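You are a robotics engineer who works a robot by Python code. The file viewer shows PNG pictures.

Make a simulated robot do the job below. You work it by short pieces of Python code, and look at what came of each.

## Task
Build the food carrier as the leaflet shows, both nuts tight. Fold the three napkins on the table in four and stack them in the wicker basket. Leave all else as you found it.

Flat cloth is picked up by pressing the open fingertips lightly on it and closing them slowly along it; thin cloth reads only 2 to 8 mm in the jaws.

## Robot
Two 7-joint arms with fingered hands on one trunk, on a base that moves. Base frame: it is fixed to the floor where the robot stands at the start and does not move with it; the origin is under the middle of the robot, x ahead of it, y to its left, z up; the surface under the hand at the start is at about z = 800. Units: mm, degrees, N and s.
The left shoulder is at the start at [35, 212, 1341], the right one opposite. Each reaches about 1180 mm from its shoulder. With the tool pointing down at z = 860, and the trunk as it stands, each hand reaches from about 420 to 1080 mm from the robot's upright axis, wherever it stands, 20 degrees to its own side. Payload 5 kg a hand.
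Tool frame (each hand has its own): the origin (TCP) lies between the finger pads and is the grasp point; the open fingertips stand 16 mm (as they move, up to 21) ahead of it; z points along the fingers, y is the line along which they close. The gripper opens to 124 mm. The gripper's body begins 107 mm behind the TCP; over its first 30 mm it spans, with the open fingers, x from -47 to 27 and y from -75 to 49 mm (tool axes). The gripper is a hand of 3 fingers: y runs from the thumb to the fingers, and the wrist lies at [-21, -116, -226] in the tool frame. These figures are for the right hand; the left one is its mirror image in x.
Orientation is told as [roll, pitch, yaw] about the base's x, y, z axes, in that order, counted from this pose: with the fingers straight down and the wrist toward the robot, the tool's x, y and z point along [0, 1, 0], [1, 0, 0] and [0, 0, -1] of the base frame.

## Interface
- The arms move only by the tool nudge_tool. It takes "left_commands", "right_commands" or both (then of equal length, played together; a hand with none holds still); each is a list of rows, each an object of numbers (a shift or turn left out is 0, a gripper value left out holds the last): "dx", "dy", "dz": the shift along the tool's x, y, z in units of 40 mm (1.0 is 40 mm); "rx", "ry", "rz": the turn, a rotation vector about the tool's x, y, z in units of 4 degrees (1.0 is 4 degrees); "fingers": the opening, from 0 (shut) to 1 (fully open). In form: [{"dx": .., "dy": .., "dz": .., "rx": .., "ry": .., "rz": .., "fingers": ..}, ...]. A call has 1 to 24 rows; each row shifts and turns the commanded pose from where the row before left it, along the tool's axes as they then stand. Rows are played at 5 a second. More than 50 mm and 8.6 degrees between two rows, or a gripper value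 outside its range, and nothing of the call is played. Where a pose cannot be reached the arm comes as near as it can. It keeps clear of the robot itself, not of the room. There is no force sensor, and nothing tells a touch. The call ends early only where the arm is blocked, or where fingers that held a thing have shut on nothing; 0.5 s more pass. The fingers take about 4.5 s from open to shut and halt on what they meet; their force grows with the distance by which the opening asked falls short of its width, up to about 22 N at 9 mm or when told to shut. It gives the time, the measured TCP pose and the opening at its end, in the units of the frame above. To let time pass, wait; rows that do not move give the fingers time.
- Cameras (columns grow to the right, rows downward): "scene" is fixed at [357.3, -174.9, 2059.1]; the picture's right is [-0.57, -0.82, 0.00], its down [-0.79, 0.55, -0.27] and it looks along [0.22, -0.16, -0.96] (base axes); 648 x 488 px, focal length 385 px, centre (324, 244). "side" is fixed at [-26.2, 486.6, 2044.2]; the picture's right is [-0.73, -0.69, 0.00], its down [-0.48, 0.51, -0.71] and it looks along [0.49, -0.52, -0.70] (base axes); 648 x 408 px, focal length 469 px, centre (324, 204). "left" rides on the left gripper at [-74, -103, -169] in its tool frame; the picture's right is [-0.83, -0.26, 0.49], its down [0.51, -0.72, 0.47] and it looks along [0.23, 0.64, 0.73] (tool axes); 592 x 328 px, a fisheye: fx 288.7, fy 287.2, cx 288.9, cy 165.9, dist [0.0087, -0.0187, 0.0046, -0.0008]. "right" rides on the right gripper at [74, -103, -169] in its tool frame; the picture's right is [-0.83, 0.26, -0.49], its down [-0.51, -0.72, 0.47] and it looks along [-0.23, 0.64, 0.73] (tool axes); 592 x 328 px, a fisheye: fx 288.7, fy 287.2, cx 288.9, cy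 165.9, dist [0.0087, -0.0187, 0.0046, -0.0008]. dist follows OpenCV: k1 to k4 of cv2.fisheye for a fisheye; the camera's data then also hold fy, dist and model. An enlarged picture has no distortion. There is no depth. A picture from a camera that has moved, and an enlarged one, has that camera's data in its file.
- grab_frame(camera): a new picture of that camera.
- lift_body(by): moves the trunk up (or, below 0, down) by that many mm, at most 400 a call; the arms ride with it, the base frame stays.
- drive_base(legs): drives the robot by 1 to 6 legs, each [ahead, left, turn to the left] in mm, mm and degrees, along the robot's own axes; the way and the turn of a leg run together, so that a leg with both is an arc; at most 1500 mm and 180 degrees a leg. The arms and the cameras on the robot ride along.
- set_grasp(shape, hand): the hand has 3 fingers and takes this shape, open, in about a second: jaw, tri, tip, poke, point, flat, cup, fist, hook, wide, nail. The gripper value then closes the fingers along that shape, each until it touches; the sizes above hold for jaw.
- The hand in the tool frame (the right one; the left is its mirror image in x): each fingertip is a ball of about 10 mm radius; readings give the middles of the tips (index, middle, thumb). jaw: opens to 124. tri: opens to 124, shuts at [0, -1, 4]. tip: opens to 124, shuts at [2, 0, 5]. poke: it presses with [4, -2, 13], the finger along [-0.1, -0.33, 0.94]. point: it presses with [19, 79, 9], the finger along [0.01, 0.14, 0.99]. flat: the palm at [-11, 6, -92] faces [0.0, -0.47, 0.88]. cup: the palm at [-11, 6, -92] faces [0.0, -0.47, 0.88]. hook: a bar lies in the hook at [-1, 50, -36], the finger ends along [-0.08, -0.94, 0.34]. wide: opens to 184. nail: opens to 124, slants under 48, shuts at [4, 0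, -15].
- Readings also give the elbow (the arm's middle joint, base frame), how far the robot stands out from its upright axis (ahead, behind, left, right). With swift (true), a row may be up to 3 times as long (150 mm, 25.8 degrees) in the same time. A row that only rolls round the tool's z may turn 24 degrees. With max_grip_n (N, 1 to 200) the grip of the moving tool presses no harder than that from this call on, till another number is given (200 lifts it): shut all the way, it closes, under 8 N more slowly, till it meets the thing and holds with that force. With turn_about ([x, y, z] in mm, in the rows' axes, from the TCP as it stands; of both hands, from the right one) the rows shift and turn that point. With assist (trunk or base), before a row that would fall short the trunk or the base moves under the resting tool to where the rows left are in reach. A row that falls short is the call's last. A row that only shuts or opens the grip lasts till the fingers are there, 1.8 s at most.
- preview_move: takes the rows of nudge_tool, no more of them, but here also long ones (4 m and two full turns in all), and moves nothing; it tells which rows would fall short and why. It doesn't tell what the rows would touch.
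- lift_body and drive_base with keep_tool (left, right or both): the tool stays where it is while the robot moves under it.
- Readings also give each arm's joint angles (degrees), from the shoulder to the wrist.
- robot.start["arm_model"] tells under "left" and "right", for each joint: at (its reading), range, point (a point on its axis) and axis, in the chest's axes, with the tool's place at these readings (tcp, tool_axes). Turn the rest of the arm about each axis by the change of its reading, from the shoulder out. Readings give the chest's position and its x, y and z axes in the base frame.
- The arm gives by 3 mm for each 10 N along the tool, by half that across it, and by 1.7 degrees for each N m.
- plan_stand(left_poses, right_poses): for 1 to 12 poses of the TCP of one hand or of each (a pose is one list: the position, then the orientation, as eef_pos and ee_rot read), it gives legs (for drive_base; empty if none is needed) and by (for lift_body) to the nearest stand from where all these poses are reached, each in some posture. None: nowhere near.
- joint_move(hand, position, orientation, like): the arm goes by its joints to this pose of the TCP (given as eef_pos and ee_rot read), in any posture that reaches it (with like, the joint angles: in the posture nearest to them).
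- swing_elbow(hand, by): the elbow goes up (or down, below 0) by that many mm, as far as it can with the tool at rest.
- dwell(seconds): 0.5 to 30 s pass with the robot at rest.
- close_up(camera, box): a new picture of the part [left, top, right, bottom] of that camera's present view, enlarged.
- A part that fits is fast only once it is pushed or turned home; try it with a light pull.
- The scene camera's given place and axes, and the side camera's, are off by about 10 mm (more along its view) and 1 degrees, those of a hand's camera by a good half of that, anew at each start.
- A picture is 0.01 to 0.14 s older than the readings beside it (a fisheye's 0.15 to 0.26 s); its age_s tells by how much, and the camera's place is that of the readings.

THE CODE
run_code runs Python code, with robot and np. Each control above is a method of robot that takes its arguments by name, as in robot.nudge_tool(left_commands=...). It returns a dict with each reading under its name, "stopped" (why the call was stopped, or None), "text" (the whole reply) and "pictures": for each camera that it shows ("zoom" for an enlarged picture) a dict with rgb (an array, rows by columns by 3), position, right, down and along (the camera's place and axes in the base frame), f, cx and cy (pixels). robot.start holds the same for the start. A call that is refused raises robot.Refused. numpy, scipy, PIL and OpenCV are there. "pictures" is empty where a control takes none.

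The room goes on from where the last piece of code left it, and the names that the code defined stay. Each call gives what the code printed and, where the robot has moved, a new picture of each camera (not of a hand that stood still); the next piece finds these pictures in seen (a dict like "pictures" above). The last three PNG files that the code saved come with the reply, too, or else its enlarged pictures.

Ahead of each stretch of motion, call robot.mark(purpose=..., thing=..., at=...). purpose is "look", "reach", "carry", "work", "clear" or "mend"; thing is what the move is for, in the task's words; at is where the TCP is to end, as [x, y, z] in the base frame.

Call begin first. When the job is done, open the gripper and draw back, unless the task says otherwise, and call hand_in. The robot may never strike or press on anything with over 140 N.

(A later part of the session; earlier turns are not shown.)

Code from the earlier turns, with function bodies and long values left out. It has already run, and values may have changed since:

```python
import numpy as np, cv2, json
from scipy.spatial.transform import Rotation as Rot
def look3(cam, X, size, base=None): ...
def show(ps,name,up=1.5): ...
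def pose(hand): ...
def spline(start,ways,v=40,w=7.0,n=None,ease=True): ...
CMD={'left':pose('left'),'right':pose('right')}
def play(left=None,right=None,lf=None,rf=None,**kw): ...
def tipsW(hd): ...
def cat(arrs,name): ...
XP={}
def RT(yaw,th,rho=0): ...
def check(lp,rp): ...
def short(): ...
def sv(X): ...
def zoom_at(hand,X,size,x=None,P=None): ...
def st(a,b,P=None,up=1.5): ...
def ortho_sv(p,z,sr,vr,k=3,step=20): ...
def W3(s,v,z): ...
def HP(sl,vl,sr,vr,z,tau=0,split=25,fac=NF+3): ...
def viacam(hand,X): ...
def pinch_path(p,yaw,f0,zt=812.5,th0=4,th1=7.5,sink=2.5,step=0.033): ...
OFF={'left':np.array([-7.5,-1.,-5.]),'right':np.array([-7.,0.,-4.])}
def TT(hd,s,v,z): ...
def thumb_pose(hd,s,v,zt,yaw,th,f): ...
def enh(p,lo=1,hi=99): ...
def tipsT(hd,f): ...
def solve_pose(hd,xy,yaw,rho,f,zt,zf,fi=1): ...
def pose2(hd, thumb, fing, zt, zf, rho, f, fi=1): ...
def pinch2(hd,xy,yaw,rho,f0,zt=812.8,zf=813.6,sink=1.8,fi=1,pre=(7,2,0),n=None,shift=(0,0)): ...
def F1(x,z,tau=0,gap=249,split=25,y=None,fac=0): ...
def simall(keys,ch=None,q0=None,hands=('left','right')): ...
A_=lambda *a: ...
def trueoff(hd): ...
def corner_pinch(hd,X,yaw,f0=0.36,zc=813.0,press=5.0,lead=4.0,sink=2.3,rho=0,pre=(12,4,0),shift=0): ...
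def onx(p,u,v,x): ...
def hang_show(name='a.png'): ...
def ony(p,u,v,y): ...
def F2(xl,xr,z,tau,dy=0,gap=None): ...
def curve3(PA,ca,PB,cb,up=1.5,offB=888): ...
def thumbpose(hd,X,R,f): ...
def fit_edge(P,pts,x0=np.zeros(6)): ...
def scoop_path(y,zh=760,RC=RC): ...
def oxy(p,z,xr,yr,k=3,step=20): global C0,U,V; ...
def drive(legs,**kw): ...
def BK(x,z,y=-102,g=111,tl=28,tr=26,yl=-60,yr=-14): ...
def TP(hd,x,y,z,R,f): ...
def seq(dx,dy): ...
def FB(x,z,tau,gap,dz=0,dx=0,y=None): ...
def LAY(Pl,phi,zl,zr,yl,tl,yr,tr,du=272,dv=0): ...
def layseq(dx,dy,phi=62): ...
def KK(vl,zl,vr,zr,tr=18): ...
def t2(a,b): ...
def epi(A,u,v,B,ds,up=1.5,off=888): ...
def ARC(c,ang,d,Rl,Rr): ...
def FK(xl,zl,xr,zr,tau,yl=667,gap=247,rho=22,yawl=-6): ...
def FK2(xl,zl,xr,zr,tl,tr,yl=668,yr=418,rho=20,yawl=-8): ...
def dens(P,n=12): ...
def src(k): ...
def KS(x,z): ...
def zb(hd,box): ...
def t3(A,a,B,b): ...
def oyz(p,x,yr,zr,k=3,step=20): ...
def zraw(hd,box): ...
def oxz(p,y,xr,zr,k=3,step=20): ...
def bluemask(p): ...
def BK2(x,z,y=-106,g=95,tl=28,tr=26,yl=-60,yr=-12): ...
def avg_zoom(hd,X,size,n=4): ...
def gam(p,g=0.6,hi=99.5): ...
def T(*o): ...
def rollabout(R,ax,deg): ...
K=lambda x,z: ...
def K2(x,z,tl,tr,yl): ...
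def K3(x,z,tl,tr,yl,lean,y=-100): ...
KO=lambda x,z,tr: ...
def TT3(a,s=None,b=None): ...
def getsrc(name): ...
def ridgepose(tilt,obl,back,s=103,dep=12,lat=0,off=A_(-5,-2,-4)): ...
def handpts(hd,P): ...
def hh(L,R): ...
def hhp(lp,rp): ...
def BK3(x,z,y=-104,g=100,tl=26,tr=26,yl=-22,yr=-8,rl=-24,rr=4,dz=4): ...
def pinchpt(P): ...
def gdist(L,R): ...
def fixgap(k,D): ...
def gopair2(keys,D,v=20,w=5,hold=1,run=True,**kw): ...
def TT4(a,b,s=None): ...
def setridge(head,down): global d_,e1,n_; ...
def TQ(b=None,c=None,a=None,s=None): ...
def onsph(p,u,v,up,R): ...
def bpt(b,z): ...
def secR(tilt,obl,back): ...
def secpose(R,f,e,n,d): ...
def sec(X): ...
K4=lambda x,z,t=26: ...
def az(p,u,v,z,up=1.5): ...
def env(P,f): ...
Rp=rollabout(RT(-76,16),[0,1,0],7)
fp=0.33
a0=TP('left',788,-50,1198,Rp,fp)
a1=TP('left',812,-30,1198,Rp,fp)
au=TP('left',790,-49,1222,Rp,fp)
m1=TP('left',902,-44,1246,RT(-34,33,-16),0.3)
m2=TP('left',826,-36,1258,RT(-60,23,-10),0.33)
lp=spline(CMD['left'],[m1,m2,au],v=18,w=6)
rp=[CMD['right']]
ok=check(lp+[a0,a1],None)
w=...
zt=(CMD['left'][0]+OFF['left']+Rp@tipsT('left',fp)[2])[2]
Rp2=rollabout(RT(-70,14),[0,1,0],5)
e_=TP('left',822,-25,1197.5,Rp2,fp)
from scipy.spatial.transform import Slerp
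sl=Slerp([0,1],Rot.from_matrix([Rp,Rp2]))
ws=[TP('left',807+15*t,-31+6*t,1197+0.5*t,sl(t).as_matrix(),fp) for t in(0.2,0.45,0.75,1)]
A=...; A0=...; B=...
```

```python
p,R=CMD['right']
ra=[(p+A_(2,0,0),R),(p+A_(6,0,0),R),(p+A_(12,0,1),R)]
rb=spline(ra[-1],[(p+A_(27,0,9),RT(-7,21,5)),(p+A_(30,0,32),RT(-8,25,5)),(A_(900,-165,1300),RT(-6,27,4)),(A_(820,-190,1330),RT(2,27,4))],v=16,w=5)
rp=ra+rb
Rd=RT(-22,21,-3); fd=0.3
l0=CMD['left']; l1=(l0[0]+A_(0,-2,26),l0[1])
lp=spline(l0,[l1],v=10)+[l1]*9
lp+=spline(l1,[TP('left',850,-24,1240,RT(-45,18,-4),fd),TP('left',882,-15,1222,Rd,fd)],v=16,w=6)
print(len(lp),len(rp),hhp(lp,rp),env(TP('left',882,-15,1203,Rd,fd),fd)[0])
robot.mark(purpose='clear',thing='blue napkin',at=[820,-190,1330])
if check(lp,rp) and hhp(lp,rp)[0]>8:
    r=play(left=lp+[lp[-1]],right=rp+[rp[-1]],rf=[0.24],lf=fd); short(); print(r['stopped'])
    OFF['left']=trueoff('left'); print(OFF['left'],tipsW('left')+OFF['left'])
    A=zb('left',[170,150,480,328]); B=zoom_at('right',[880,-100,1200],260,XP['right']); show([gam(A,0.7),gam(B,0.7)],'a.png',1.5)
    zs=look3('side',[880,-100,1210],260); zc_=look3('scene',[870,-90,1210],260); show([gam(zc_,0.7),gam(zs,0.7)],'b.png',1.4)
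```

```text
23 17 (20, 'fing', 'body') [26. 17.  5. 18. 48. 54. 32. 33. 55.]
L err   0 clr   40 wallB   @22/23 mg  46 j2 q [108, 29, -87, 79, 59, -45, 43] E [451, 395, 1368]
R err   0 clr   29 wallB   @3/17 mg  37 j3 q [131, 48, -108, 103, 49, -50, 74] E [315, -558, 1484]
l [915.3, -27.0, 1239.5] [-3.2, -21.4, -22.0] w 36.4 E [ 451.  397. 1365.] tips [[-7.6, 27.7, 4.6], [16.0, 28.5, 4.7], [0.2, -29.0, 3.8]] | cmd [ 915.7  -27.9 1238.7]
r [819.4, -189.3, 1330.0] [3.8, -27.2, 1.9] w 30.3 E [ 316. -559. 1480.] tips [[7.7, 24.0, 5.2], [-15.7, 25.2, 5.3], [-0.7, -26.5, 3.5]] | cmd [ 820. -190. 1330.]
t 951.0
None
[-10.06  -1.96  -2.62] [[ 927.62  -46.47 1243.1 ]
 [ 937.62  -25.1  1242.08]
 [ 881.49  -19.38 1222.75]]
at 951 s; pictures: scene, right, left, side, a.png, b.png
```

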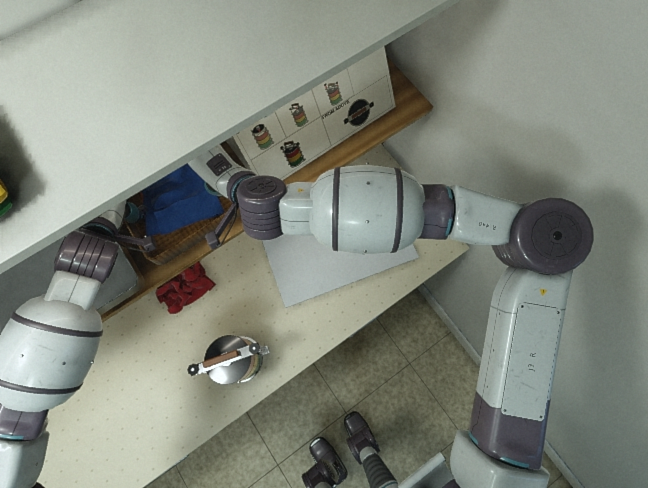

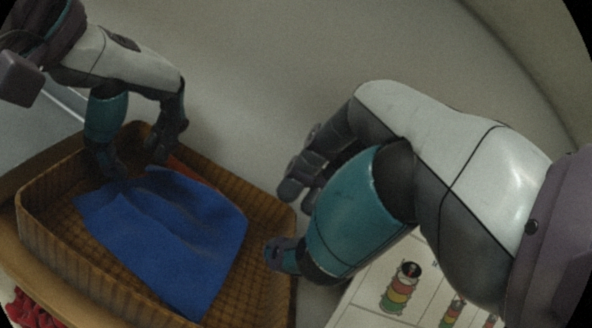

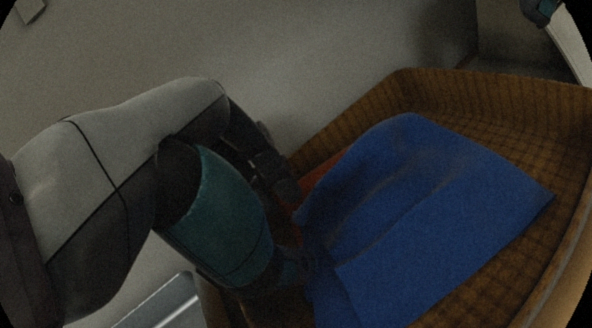

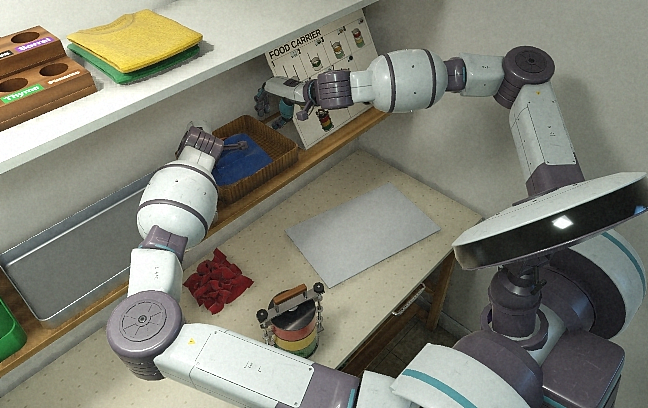

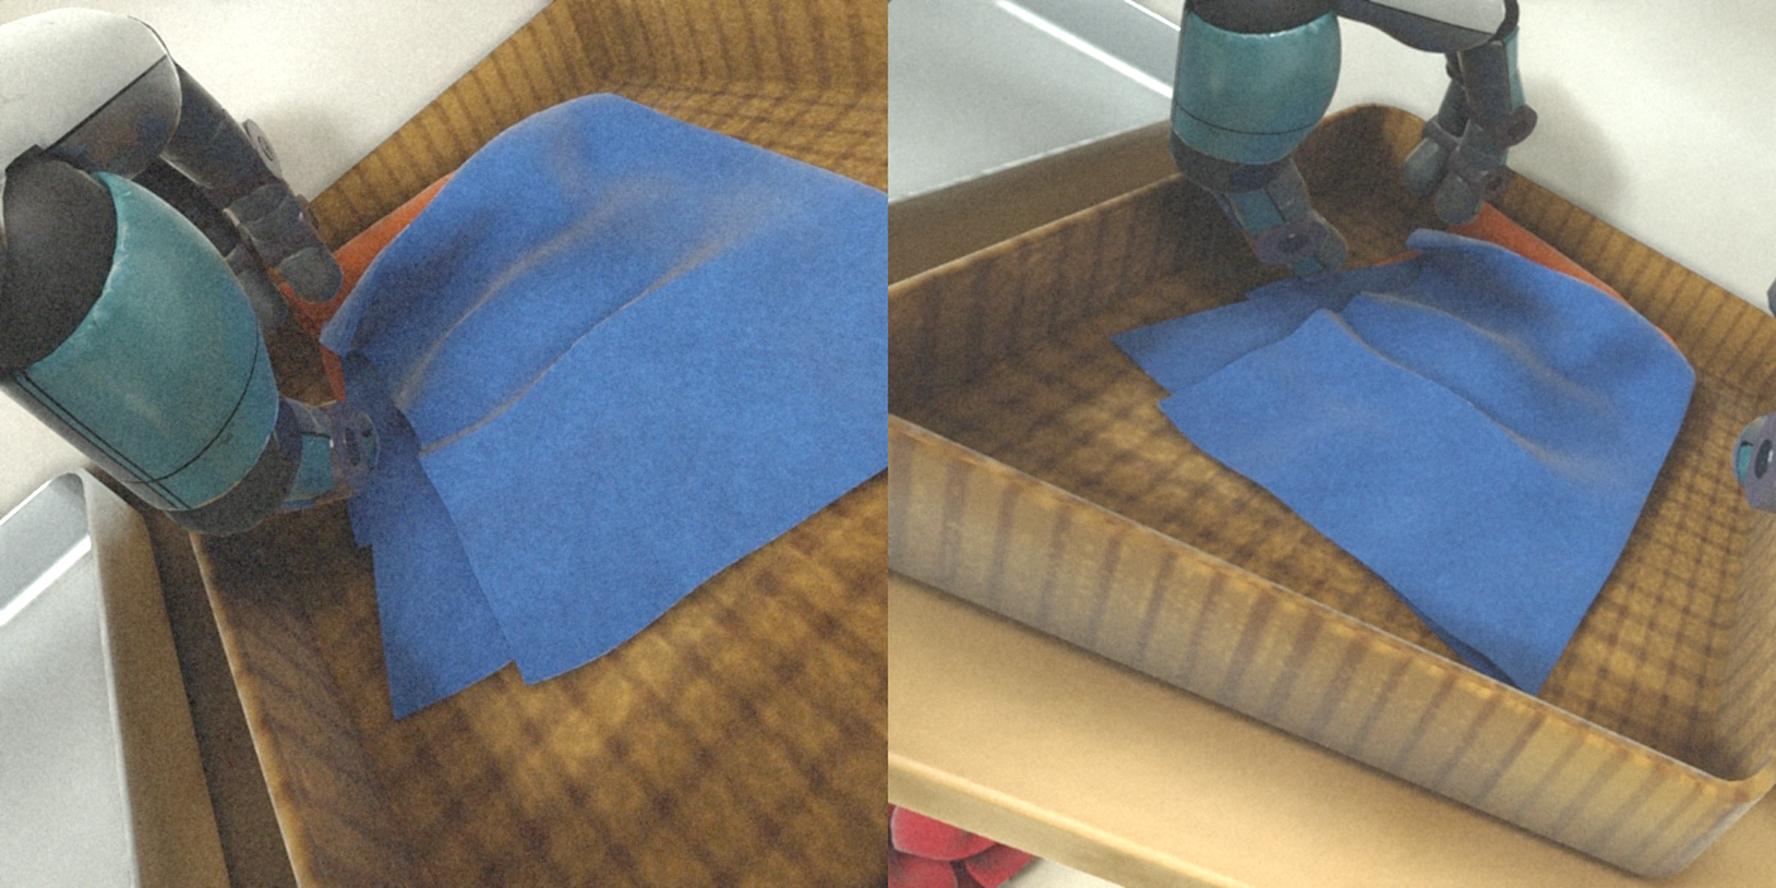

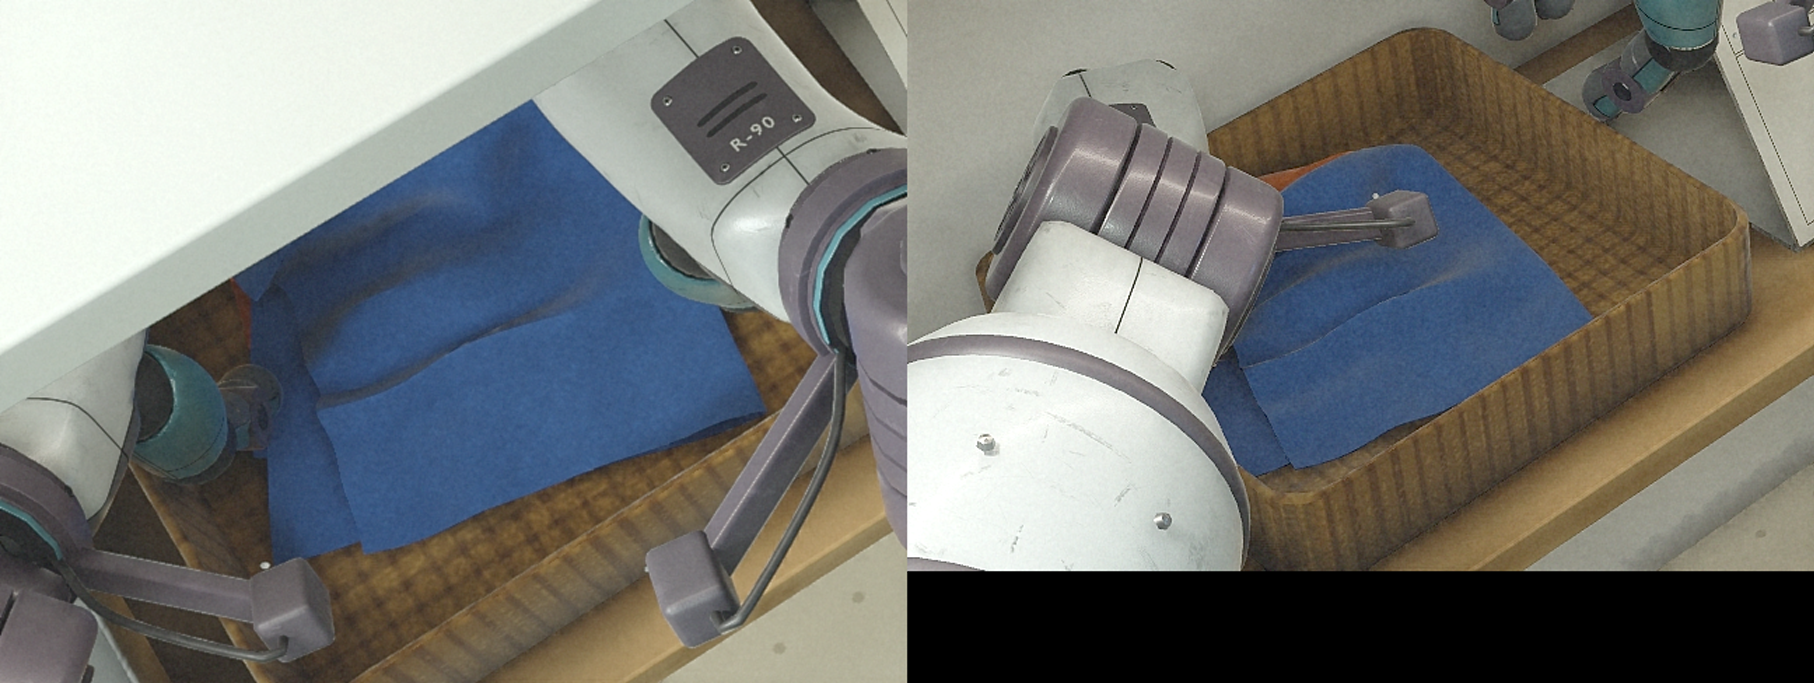

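```python
A4=zb('left',[200,100,580,328])
cat([oxy(A4,1196,(750,1000),(-220,30),3),oxy(B,1196,(750,1000),(-220,30),3)],'a.png')
C=np.array([az(A,527,684,1192),az(A,395,720,1190),az(A,357,547,1195)]); print(C.round(),np.linalg.norm(C[:,None]-C[None],axis=2).round())
A5=zb('left',[270,180,370,310]); show([gam(A5,0.55)],'b.png',1.5)
```

```text
[[ 817.  -18. 1192.]
 [ 833.   13. 1190.]
 [ 873.   -3. 1195.]] [[ 0. 35. 58.]
 [35.  0. 43.]
 [58. 43.  0.]]
at 951 s; pictures: a.png, b.png
```

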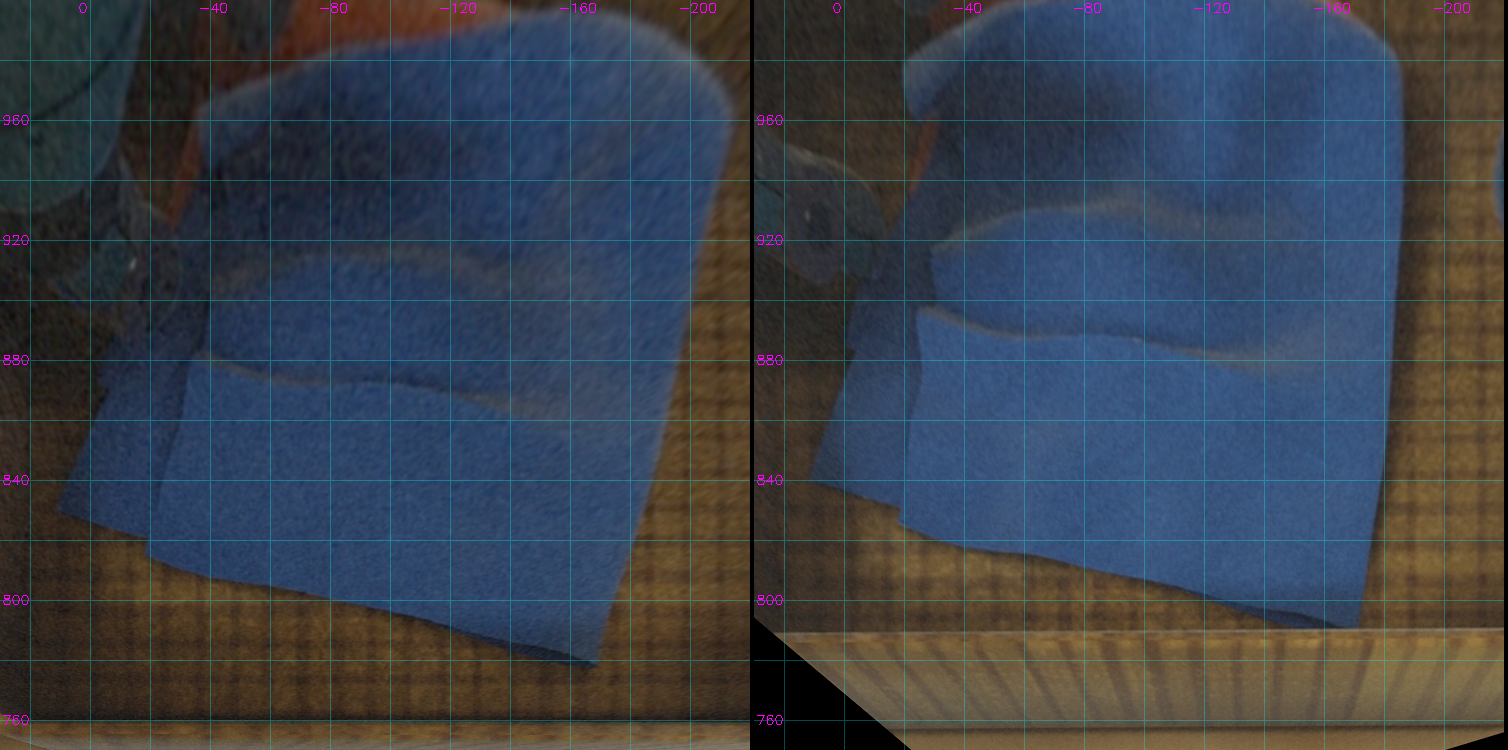

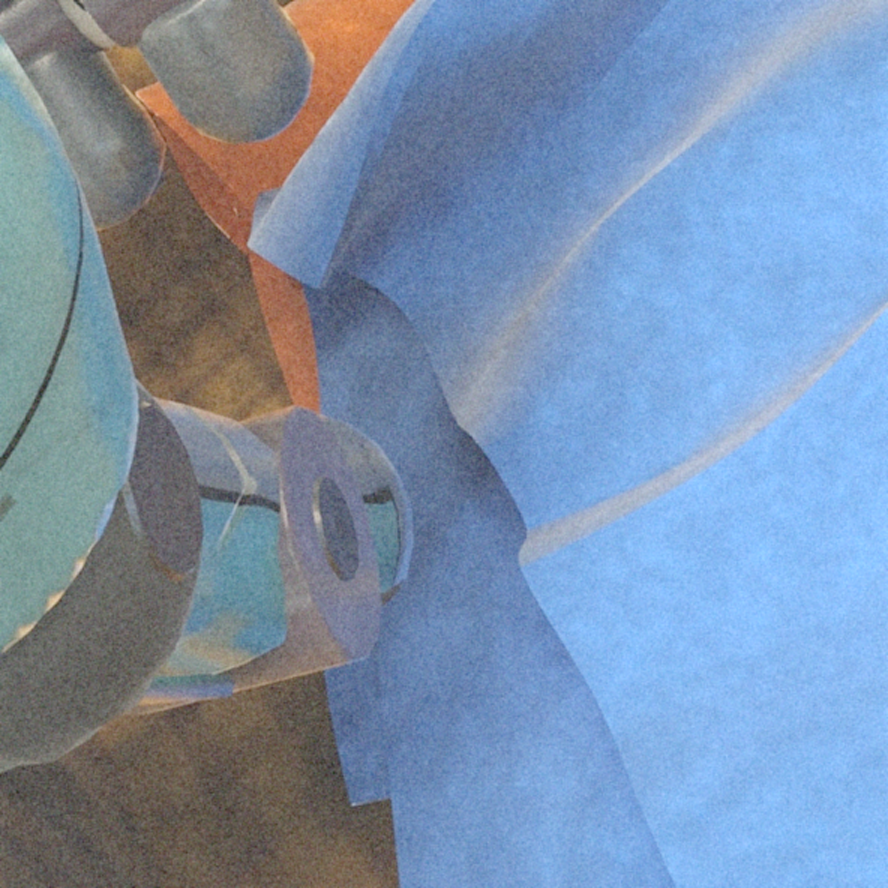

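```python
Rd=RT(-22,24,-3)
robot.mark(purpose='work',thing='stack of napkins: draw it off the back wall',at=list(TP('left',838,-66,1203,Rd,fd)[0].round()))
w=TP('left',862,-62,1202,Rd,fd)
lp=spline(CMD['left'],[TP('left',868,-50,1224,Rd,fd),TP('left',862,-62,1212,Rd,fd),w],v=12)
r=play(left=lp+[w]); g_=pose('left')[0]-CMD['left'][0]; print(g_.round(1))
z=1202 if g_[2]>1.9 else 1200.5
ws=[TP('left',862-24*t,-62-4*t,z,Rd,fd) for t in(0.0,0.15,0.4,0.65,0.88,1,1)]
r=play(left=ws); print((pose('left')[0]-CMD['left'][0]).round(1))
A=zb('left',[170,120,500,328]); B=zoom_at('right',[880,-100,1200],260,XP['right']); show([gam(A,0.7),gam(B,0.7)],'a.png',1.5)
cat([oxy(A,1196,(750,1000),(-220,30),3),oxy(B,1196,(750,1000),(-220,30),3)],'b.png')
```

```text
[-0.8  0.5  1.4]
[-0.5  1.3  1.9]
at 955 s; pictures: scene, left, side, a.png, b.png
```

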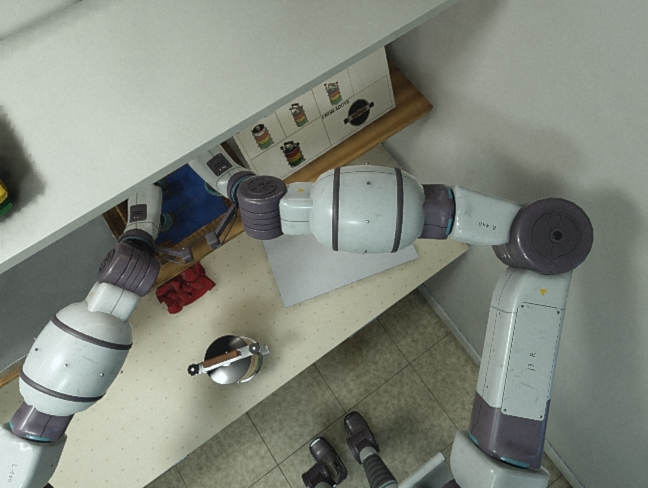

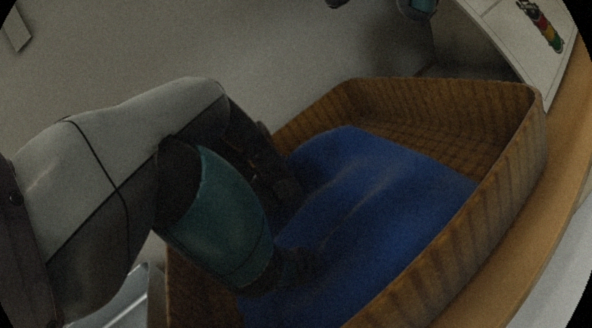

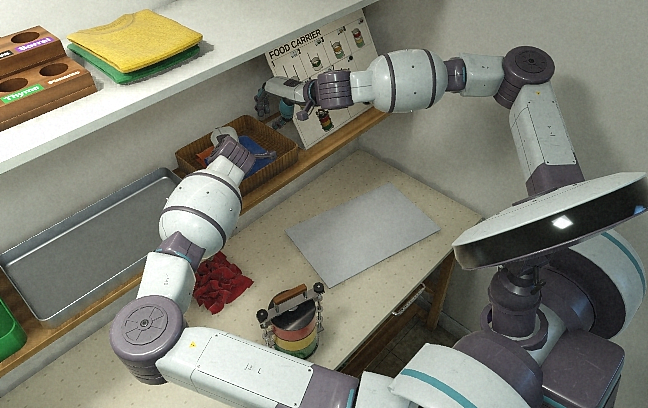

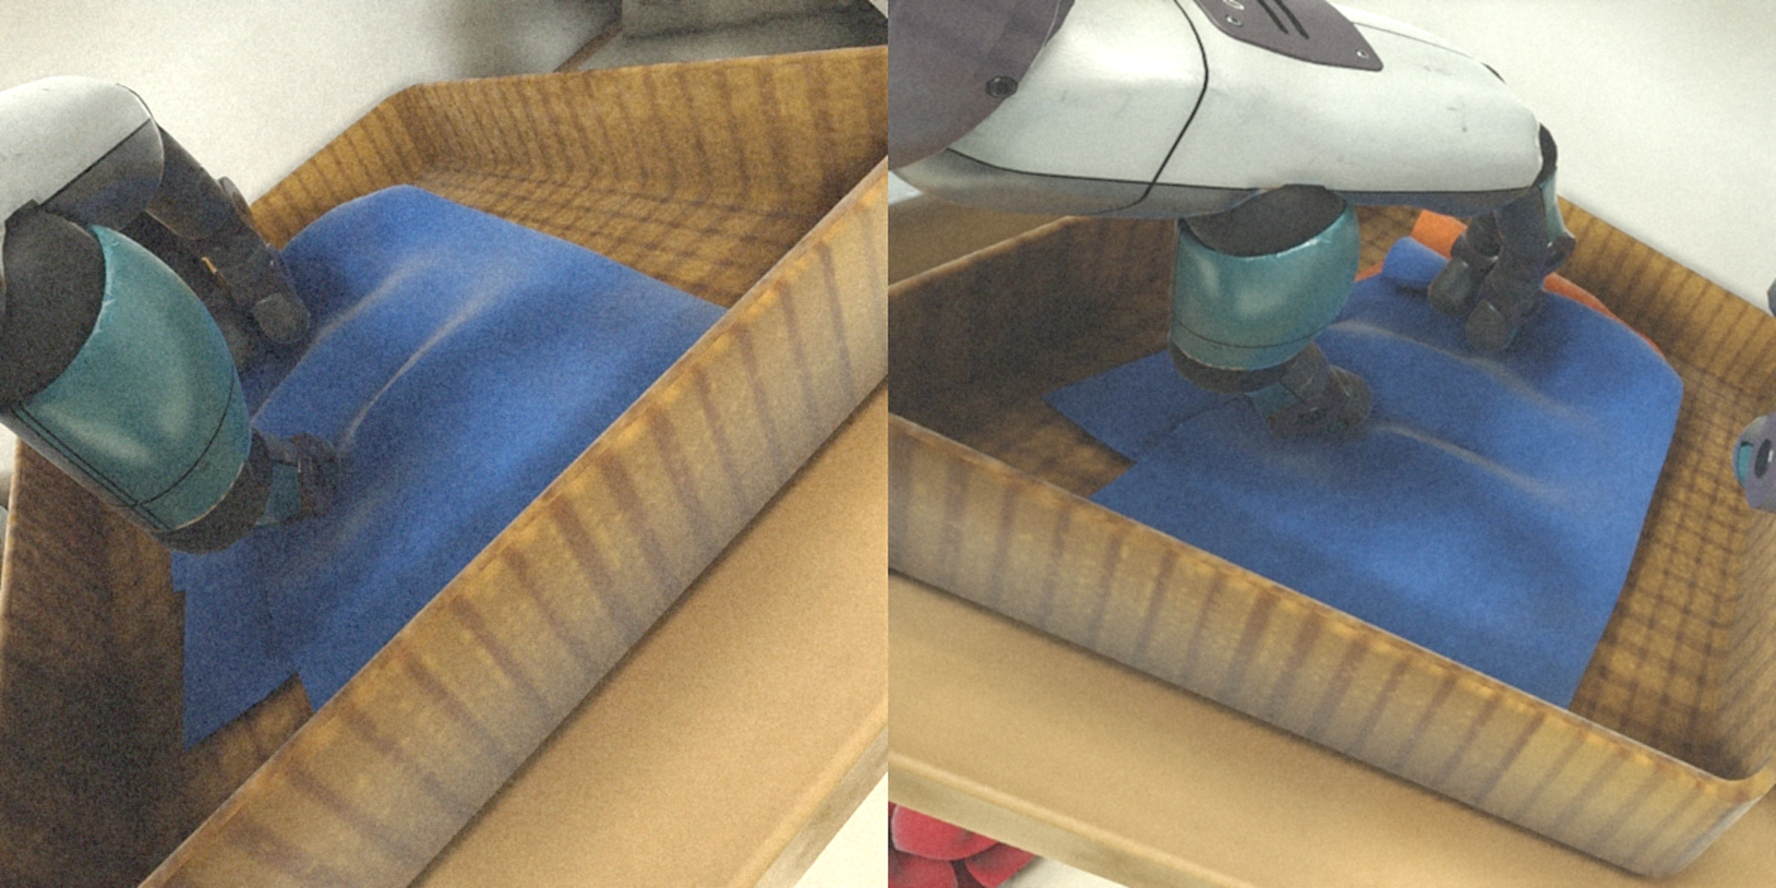

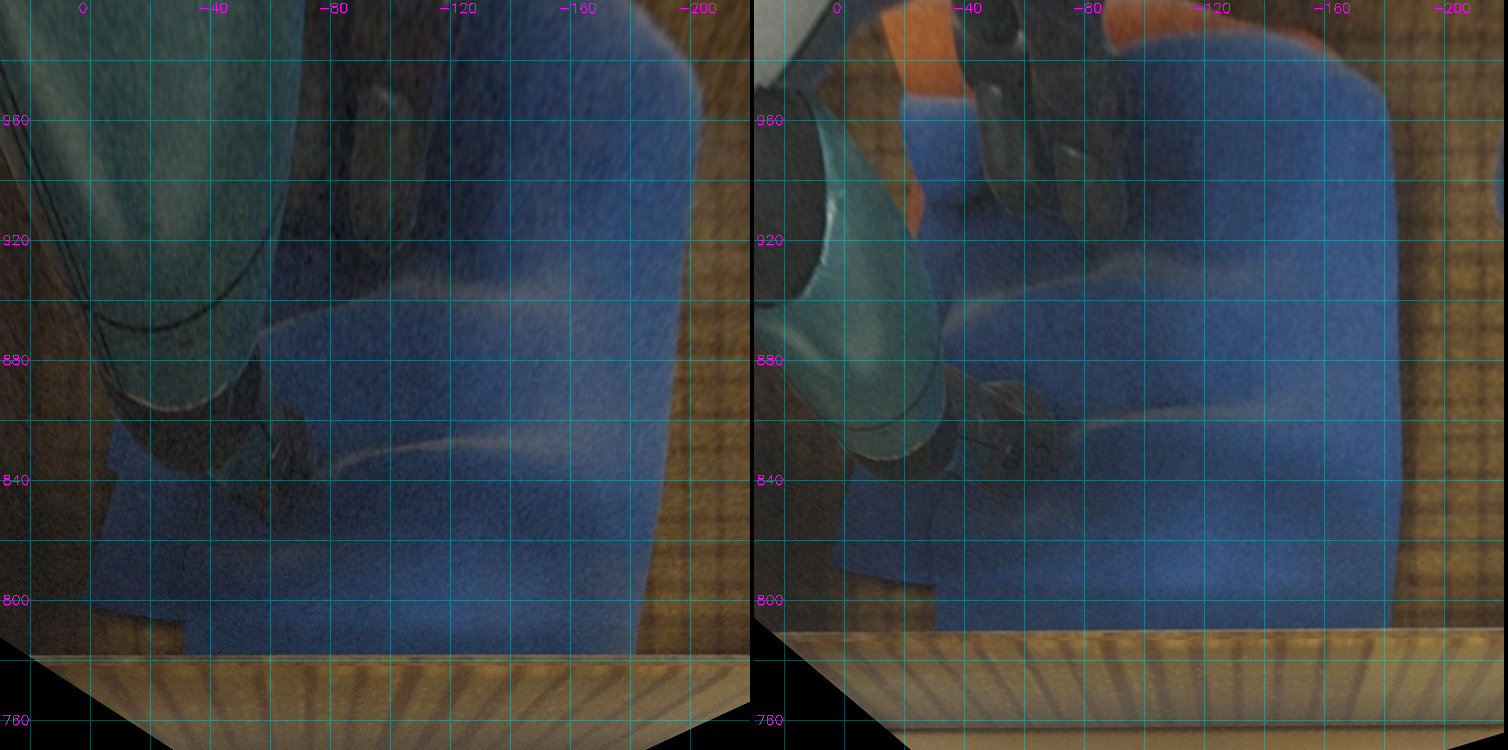

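```python
robot.mark(purpose='clear',thing='blue napkin',at=[850,0,1320])
p,R=CMD['left']
lp=spline(CMD['left'],[(p+A_(0,0,28),R),(A_(868,-20,1310),RT(-35,20,-6))],v=22)
r=play(left=lp+[lp[-1]]); short()
A=zoom_at('left',[850,-90,1195],240,XP['left']); B=zoom_at('right',[860,-90,1200],250,XP['right']); show([gam(A,0.7),gam(B,0.7)],'a.png',1.5)
zc_=look3('scene',[850,-90,1200],260)
cat([oxy(A,1192,(750,1000),(-220,30),3),oxy(zc_,1192,(750,1000),(-220,30),3)],'b.png')
```

```text
l [867.8, -20.2, 1310.7] [-6.0, -20.0, -35.1] w 37.7 E [ 433.  428. 1391.] tips [[-7.6, 27.7, 4.6], [16.0, 28.5, 4.7], [0.0, -29.3, 2.9]] | cmd [ 868.  -20. 1310.]
r [819.6, -189.6, 1329.8] [3.8, -27.2, 1.9] w 30.3 E [ 316. -559. 1481.] tips [[7.7, 24.0, 5.2], [-15.7, 25.2, 5.3], [-0.7, -26.5, 3.5]] | cmd [ 820. -190. 1330.]
t 957.1
at 957 s; pictures: scene, left, side, a.png, b.png
```

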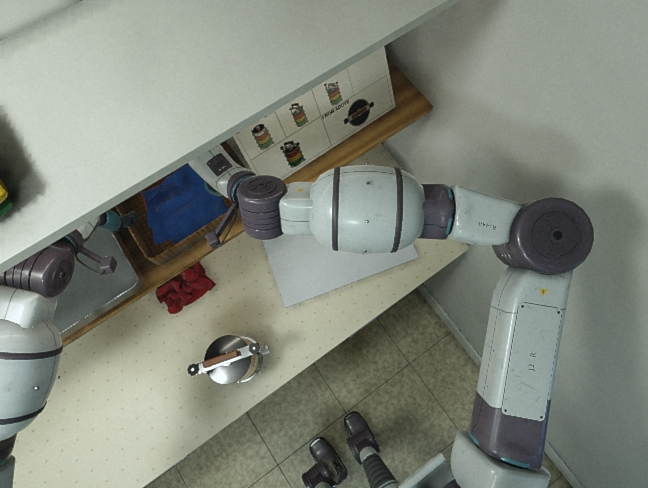

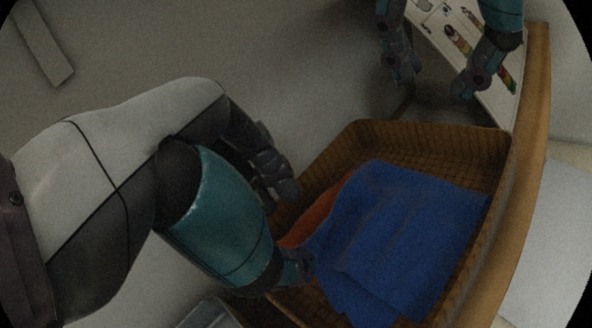

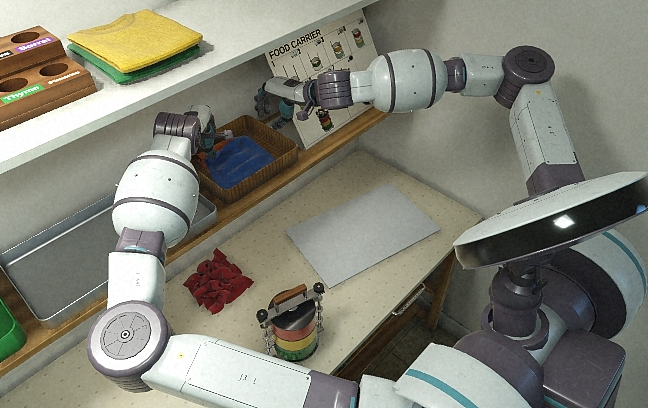

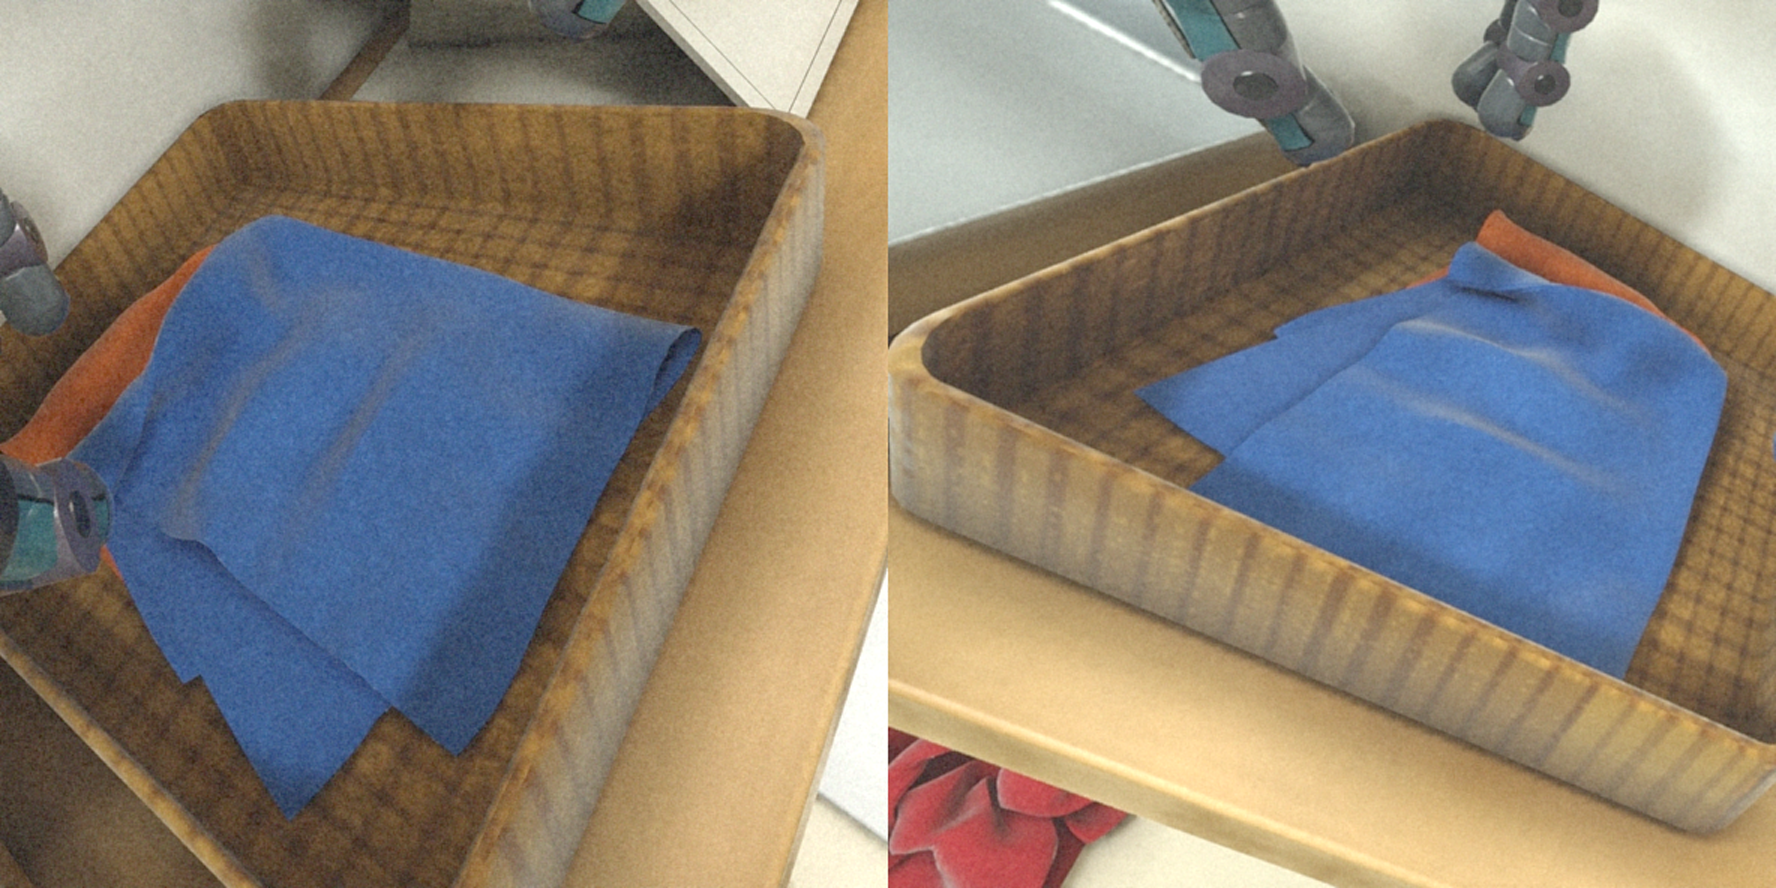

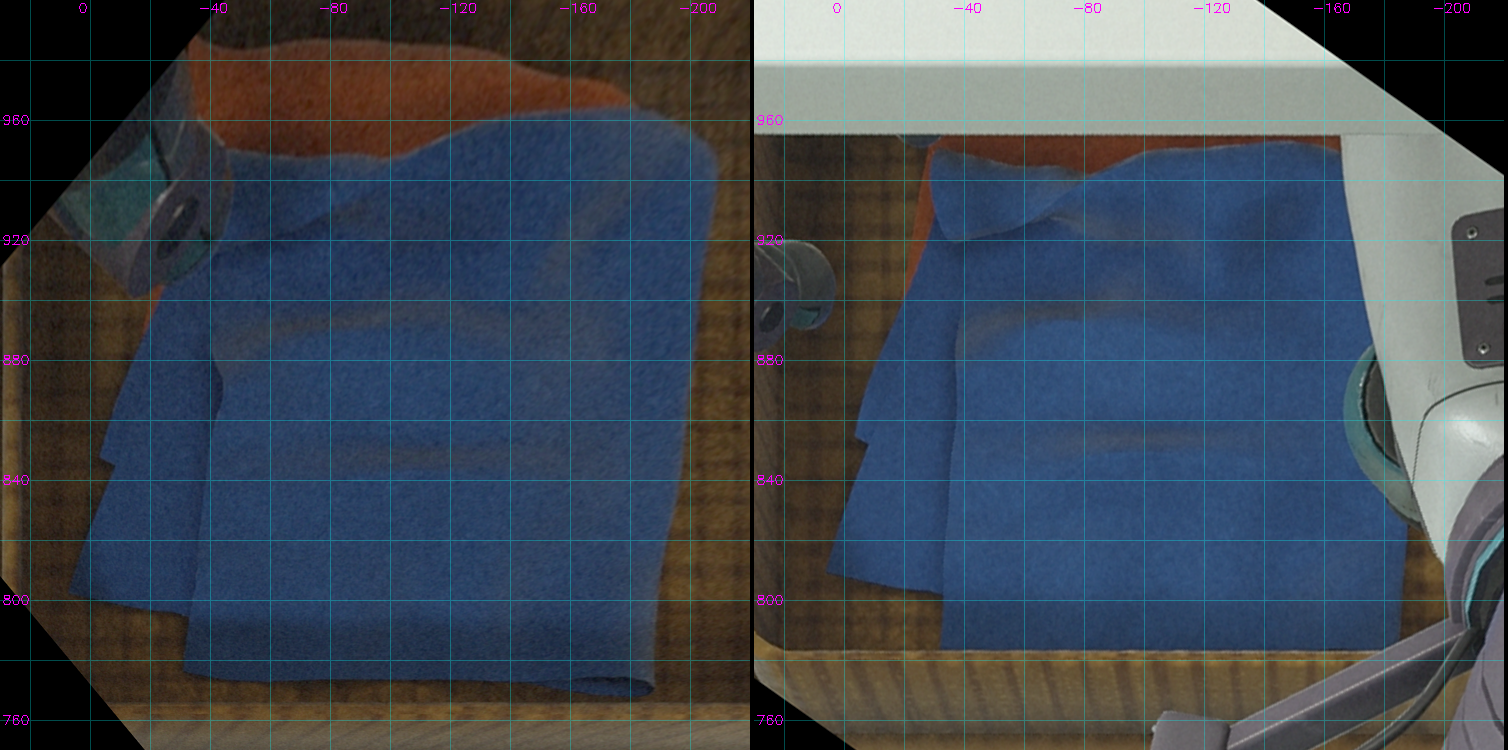

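```python
OFF['left']=A_(-9.5,3.35,-2.1)
Rp=rollabout(RT(-79,16),[0,1,0],11); fp=0.30
a0=TP('left',780,-42,1197.3,Rp,fp); au=TP('left',782,-42,1222,Rp,fp)
print(env(a0,fp)[0],env(a0,fp)[1][5:7],hh(a0,CMD['right']))
lp=spline(CMD['left'],[TP('left',795,-36,1255,rollabout(RT(-72,17),[0,1,0],9),fp),au],v=18,w=6); print(hhp(lp,[CMD['right']]))
robot.mark(purpose='work',thing='blue napkin: push its top corner in',at=list(TP('left',802,-27,1197.3,Rp,fp)[0].round()))
if check(lp+[a0],None) and hhp(lp+[a0],[CMD['right']])[0]>10:
    r=play(left=lp+[au]); short()
    OFF['left']=trueoff('left'); print(OFF['left'],tipsW('left')+OFF['left'])
    A=zb('left',[200,130,400,328]); show([gam(A,0.7),oxy(A,1190,(740,940),(-180,30),3)],'a.png',1.3)
```

```text
[13. 11.  7. 22. 49. 19. 42. 45. 23.] [[ 786.  -99. 1212.]
 [ 809.  -94. 1207.]] (57, 'fing', 'thumb')
(48, 'fing', 'fing')
L err   0 clr   49 basket  @10/11 mg  46 j2 q [99, 24, -72, 65, 117, -67, -38] E [466, 354, 1309]
l [798.5, -72.3, 1236.2] [-11.0, -13.6, -76.3] w 37.7 E [ 469.  350. 1318.] tips [[-7.6, 27.7, 4.6], [16.0, 28.5, 4.7], [0.0, -29.3, 2.9]] | cmd [ 798.9  -72.1 1235.2]
r [819.8, -189.6, 1329.9] [3.8, -27.2, 1.9] w 30.3 E [ 316. -559. 1481.] tips [[7.7, 24.0, 5.2], [-15.7, 25.2, 5.3], [-0.7, -26.5, 3.5]] | cmd [ 820. -190. 1330.]
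t 959.4
[-9.33  3.62 -1.77] [[ 787.61  -97.51 1237.96]
 [ 810.54  -93.84 1233.68]
 [ 782.04  -41.79 1224.77]]
at 959 s; pictures: scene, left, side, a.png
```

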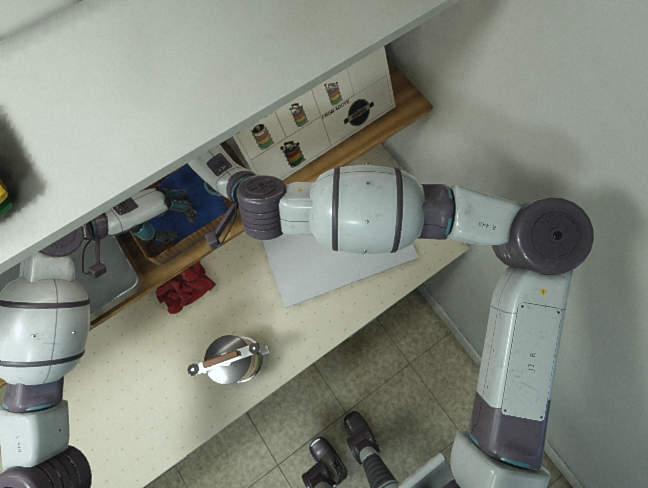

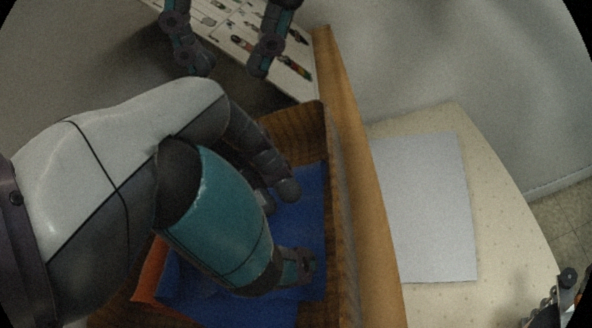

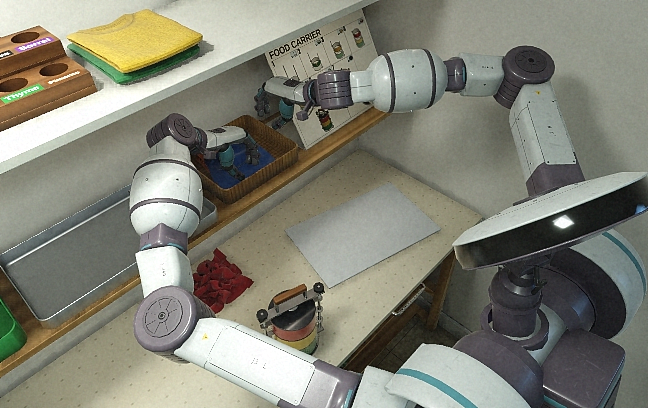

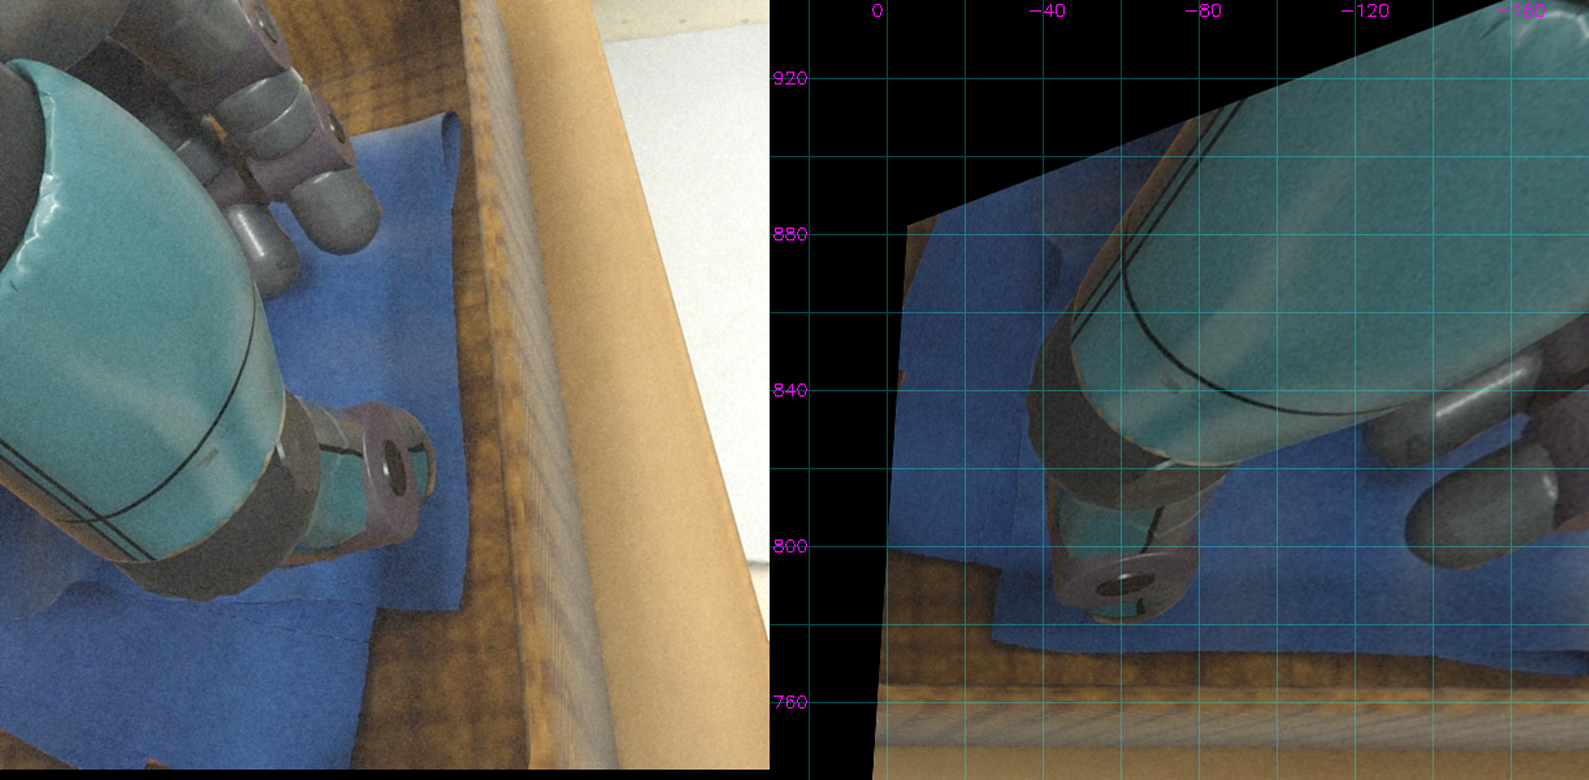

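```python
Rp=rollabout(RT(-79,20),[0,1,0],10); Rp2=rollabout(RT(-70,19),[0,1,0],6)
a0=TP('left',779.5,-39,1197.3,Rp,fp); print(env(a0,fp)[0],env(a0,fp)[1][5:7],env(TP('left',800,-28,1197.5,Rp2,fp),fp)[0])
r=play(left=spline(CMD['left'],[a0],v=10)+[a0]); g_=pose('left')[0]-CMD['left'][0]; print(g_.round(1))
z=1197.3 if g_[2]>1.8 else 1196
sl=Slerp([0,1],Rot.from_matrix([Rp,Rp2]))
ws=[TP('left',779.5+21*t,-39+(12*t if t<0.7 else 8.4+(t-0.7)*8),z+0.5*t,sl(t).as_matrix(),fp) for t in(0.1,0.28,0.48,0.68,0.86,1,1)]
r=play(left=ws); print((pose('left')[0]-CMD['left'][0]).round(1))
A=zb('left',[150,130,400,328]); B=zoom_at('right',[860,-70,1200],220,XP['right']); show([gam(A,0.7),gam(B,0.7)],'a.png',1.5)
cat([oxy(A,1190,(740,980),(-220,30),3)],'b.png')
```

```text
[12. 10.  5. 15. 44. 18. 42. 45. 23.] [[ 785.  -95. 1216.]
 [ 809.  -90. 1212.]] [33. 24.  1. 13. 45. 46. 69. 71. 49.]
[-0.2  0.8  2.5]
[-1.3 -0.3  3. ]
at 962 s; pictures: scene, left, side, a.png, b.png
```

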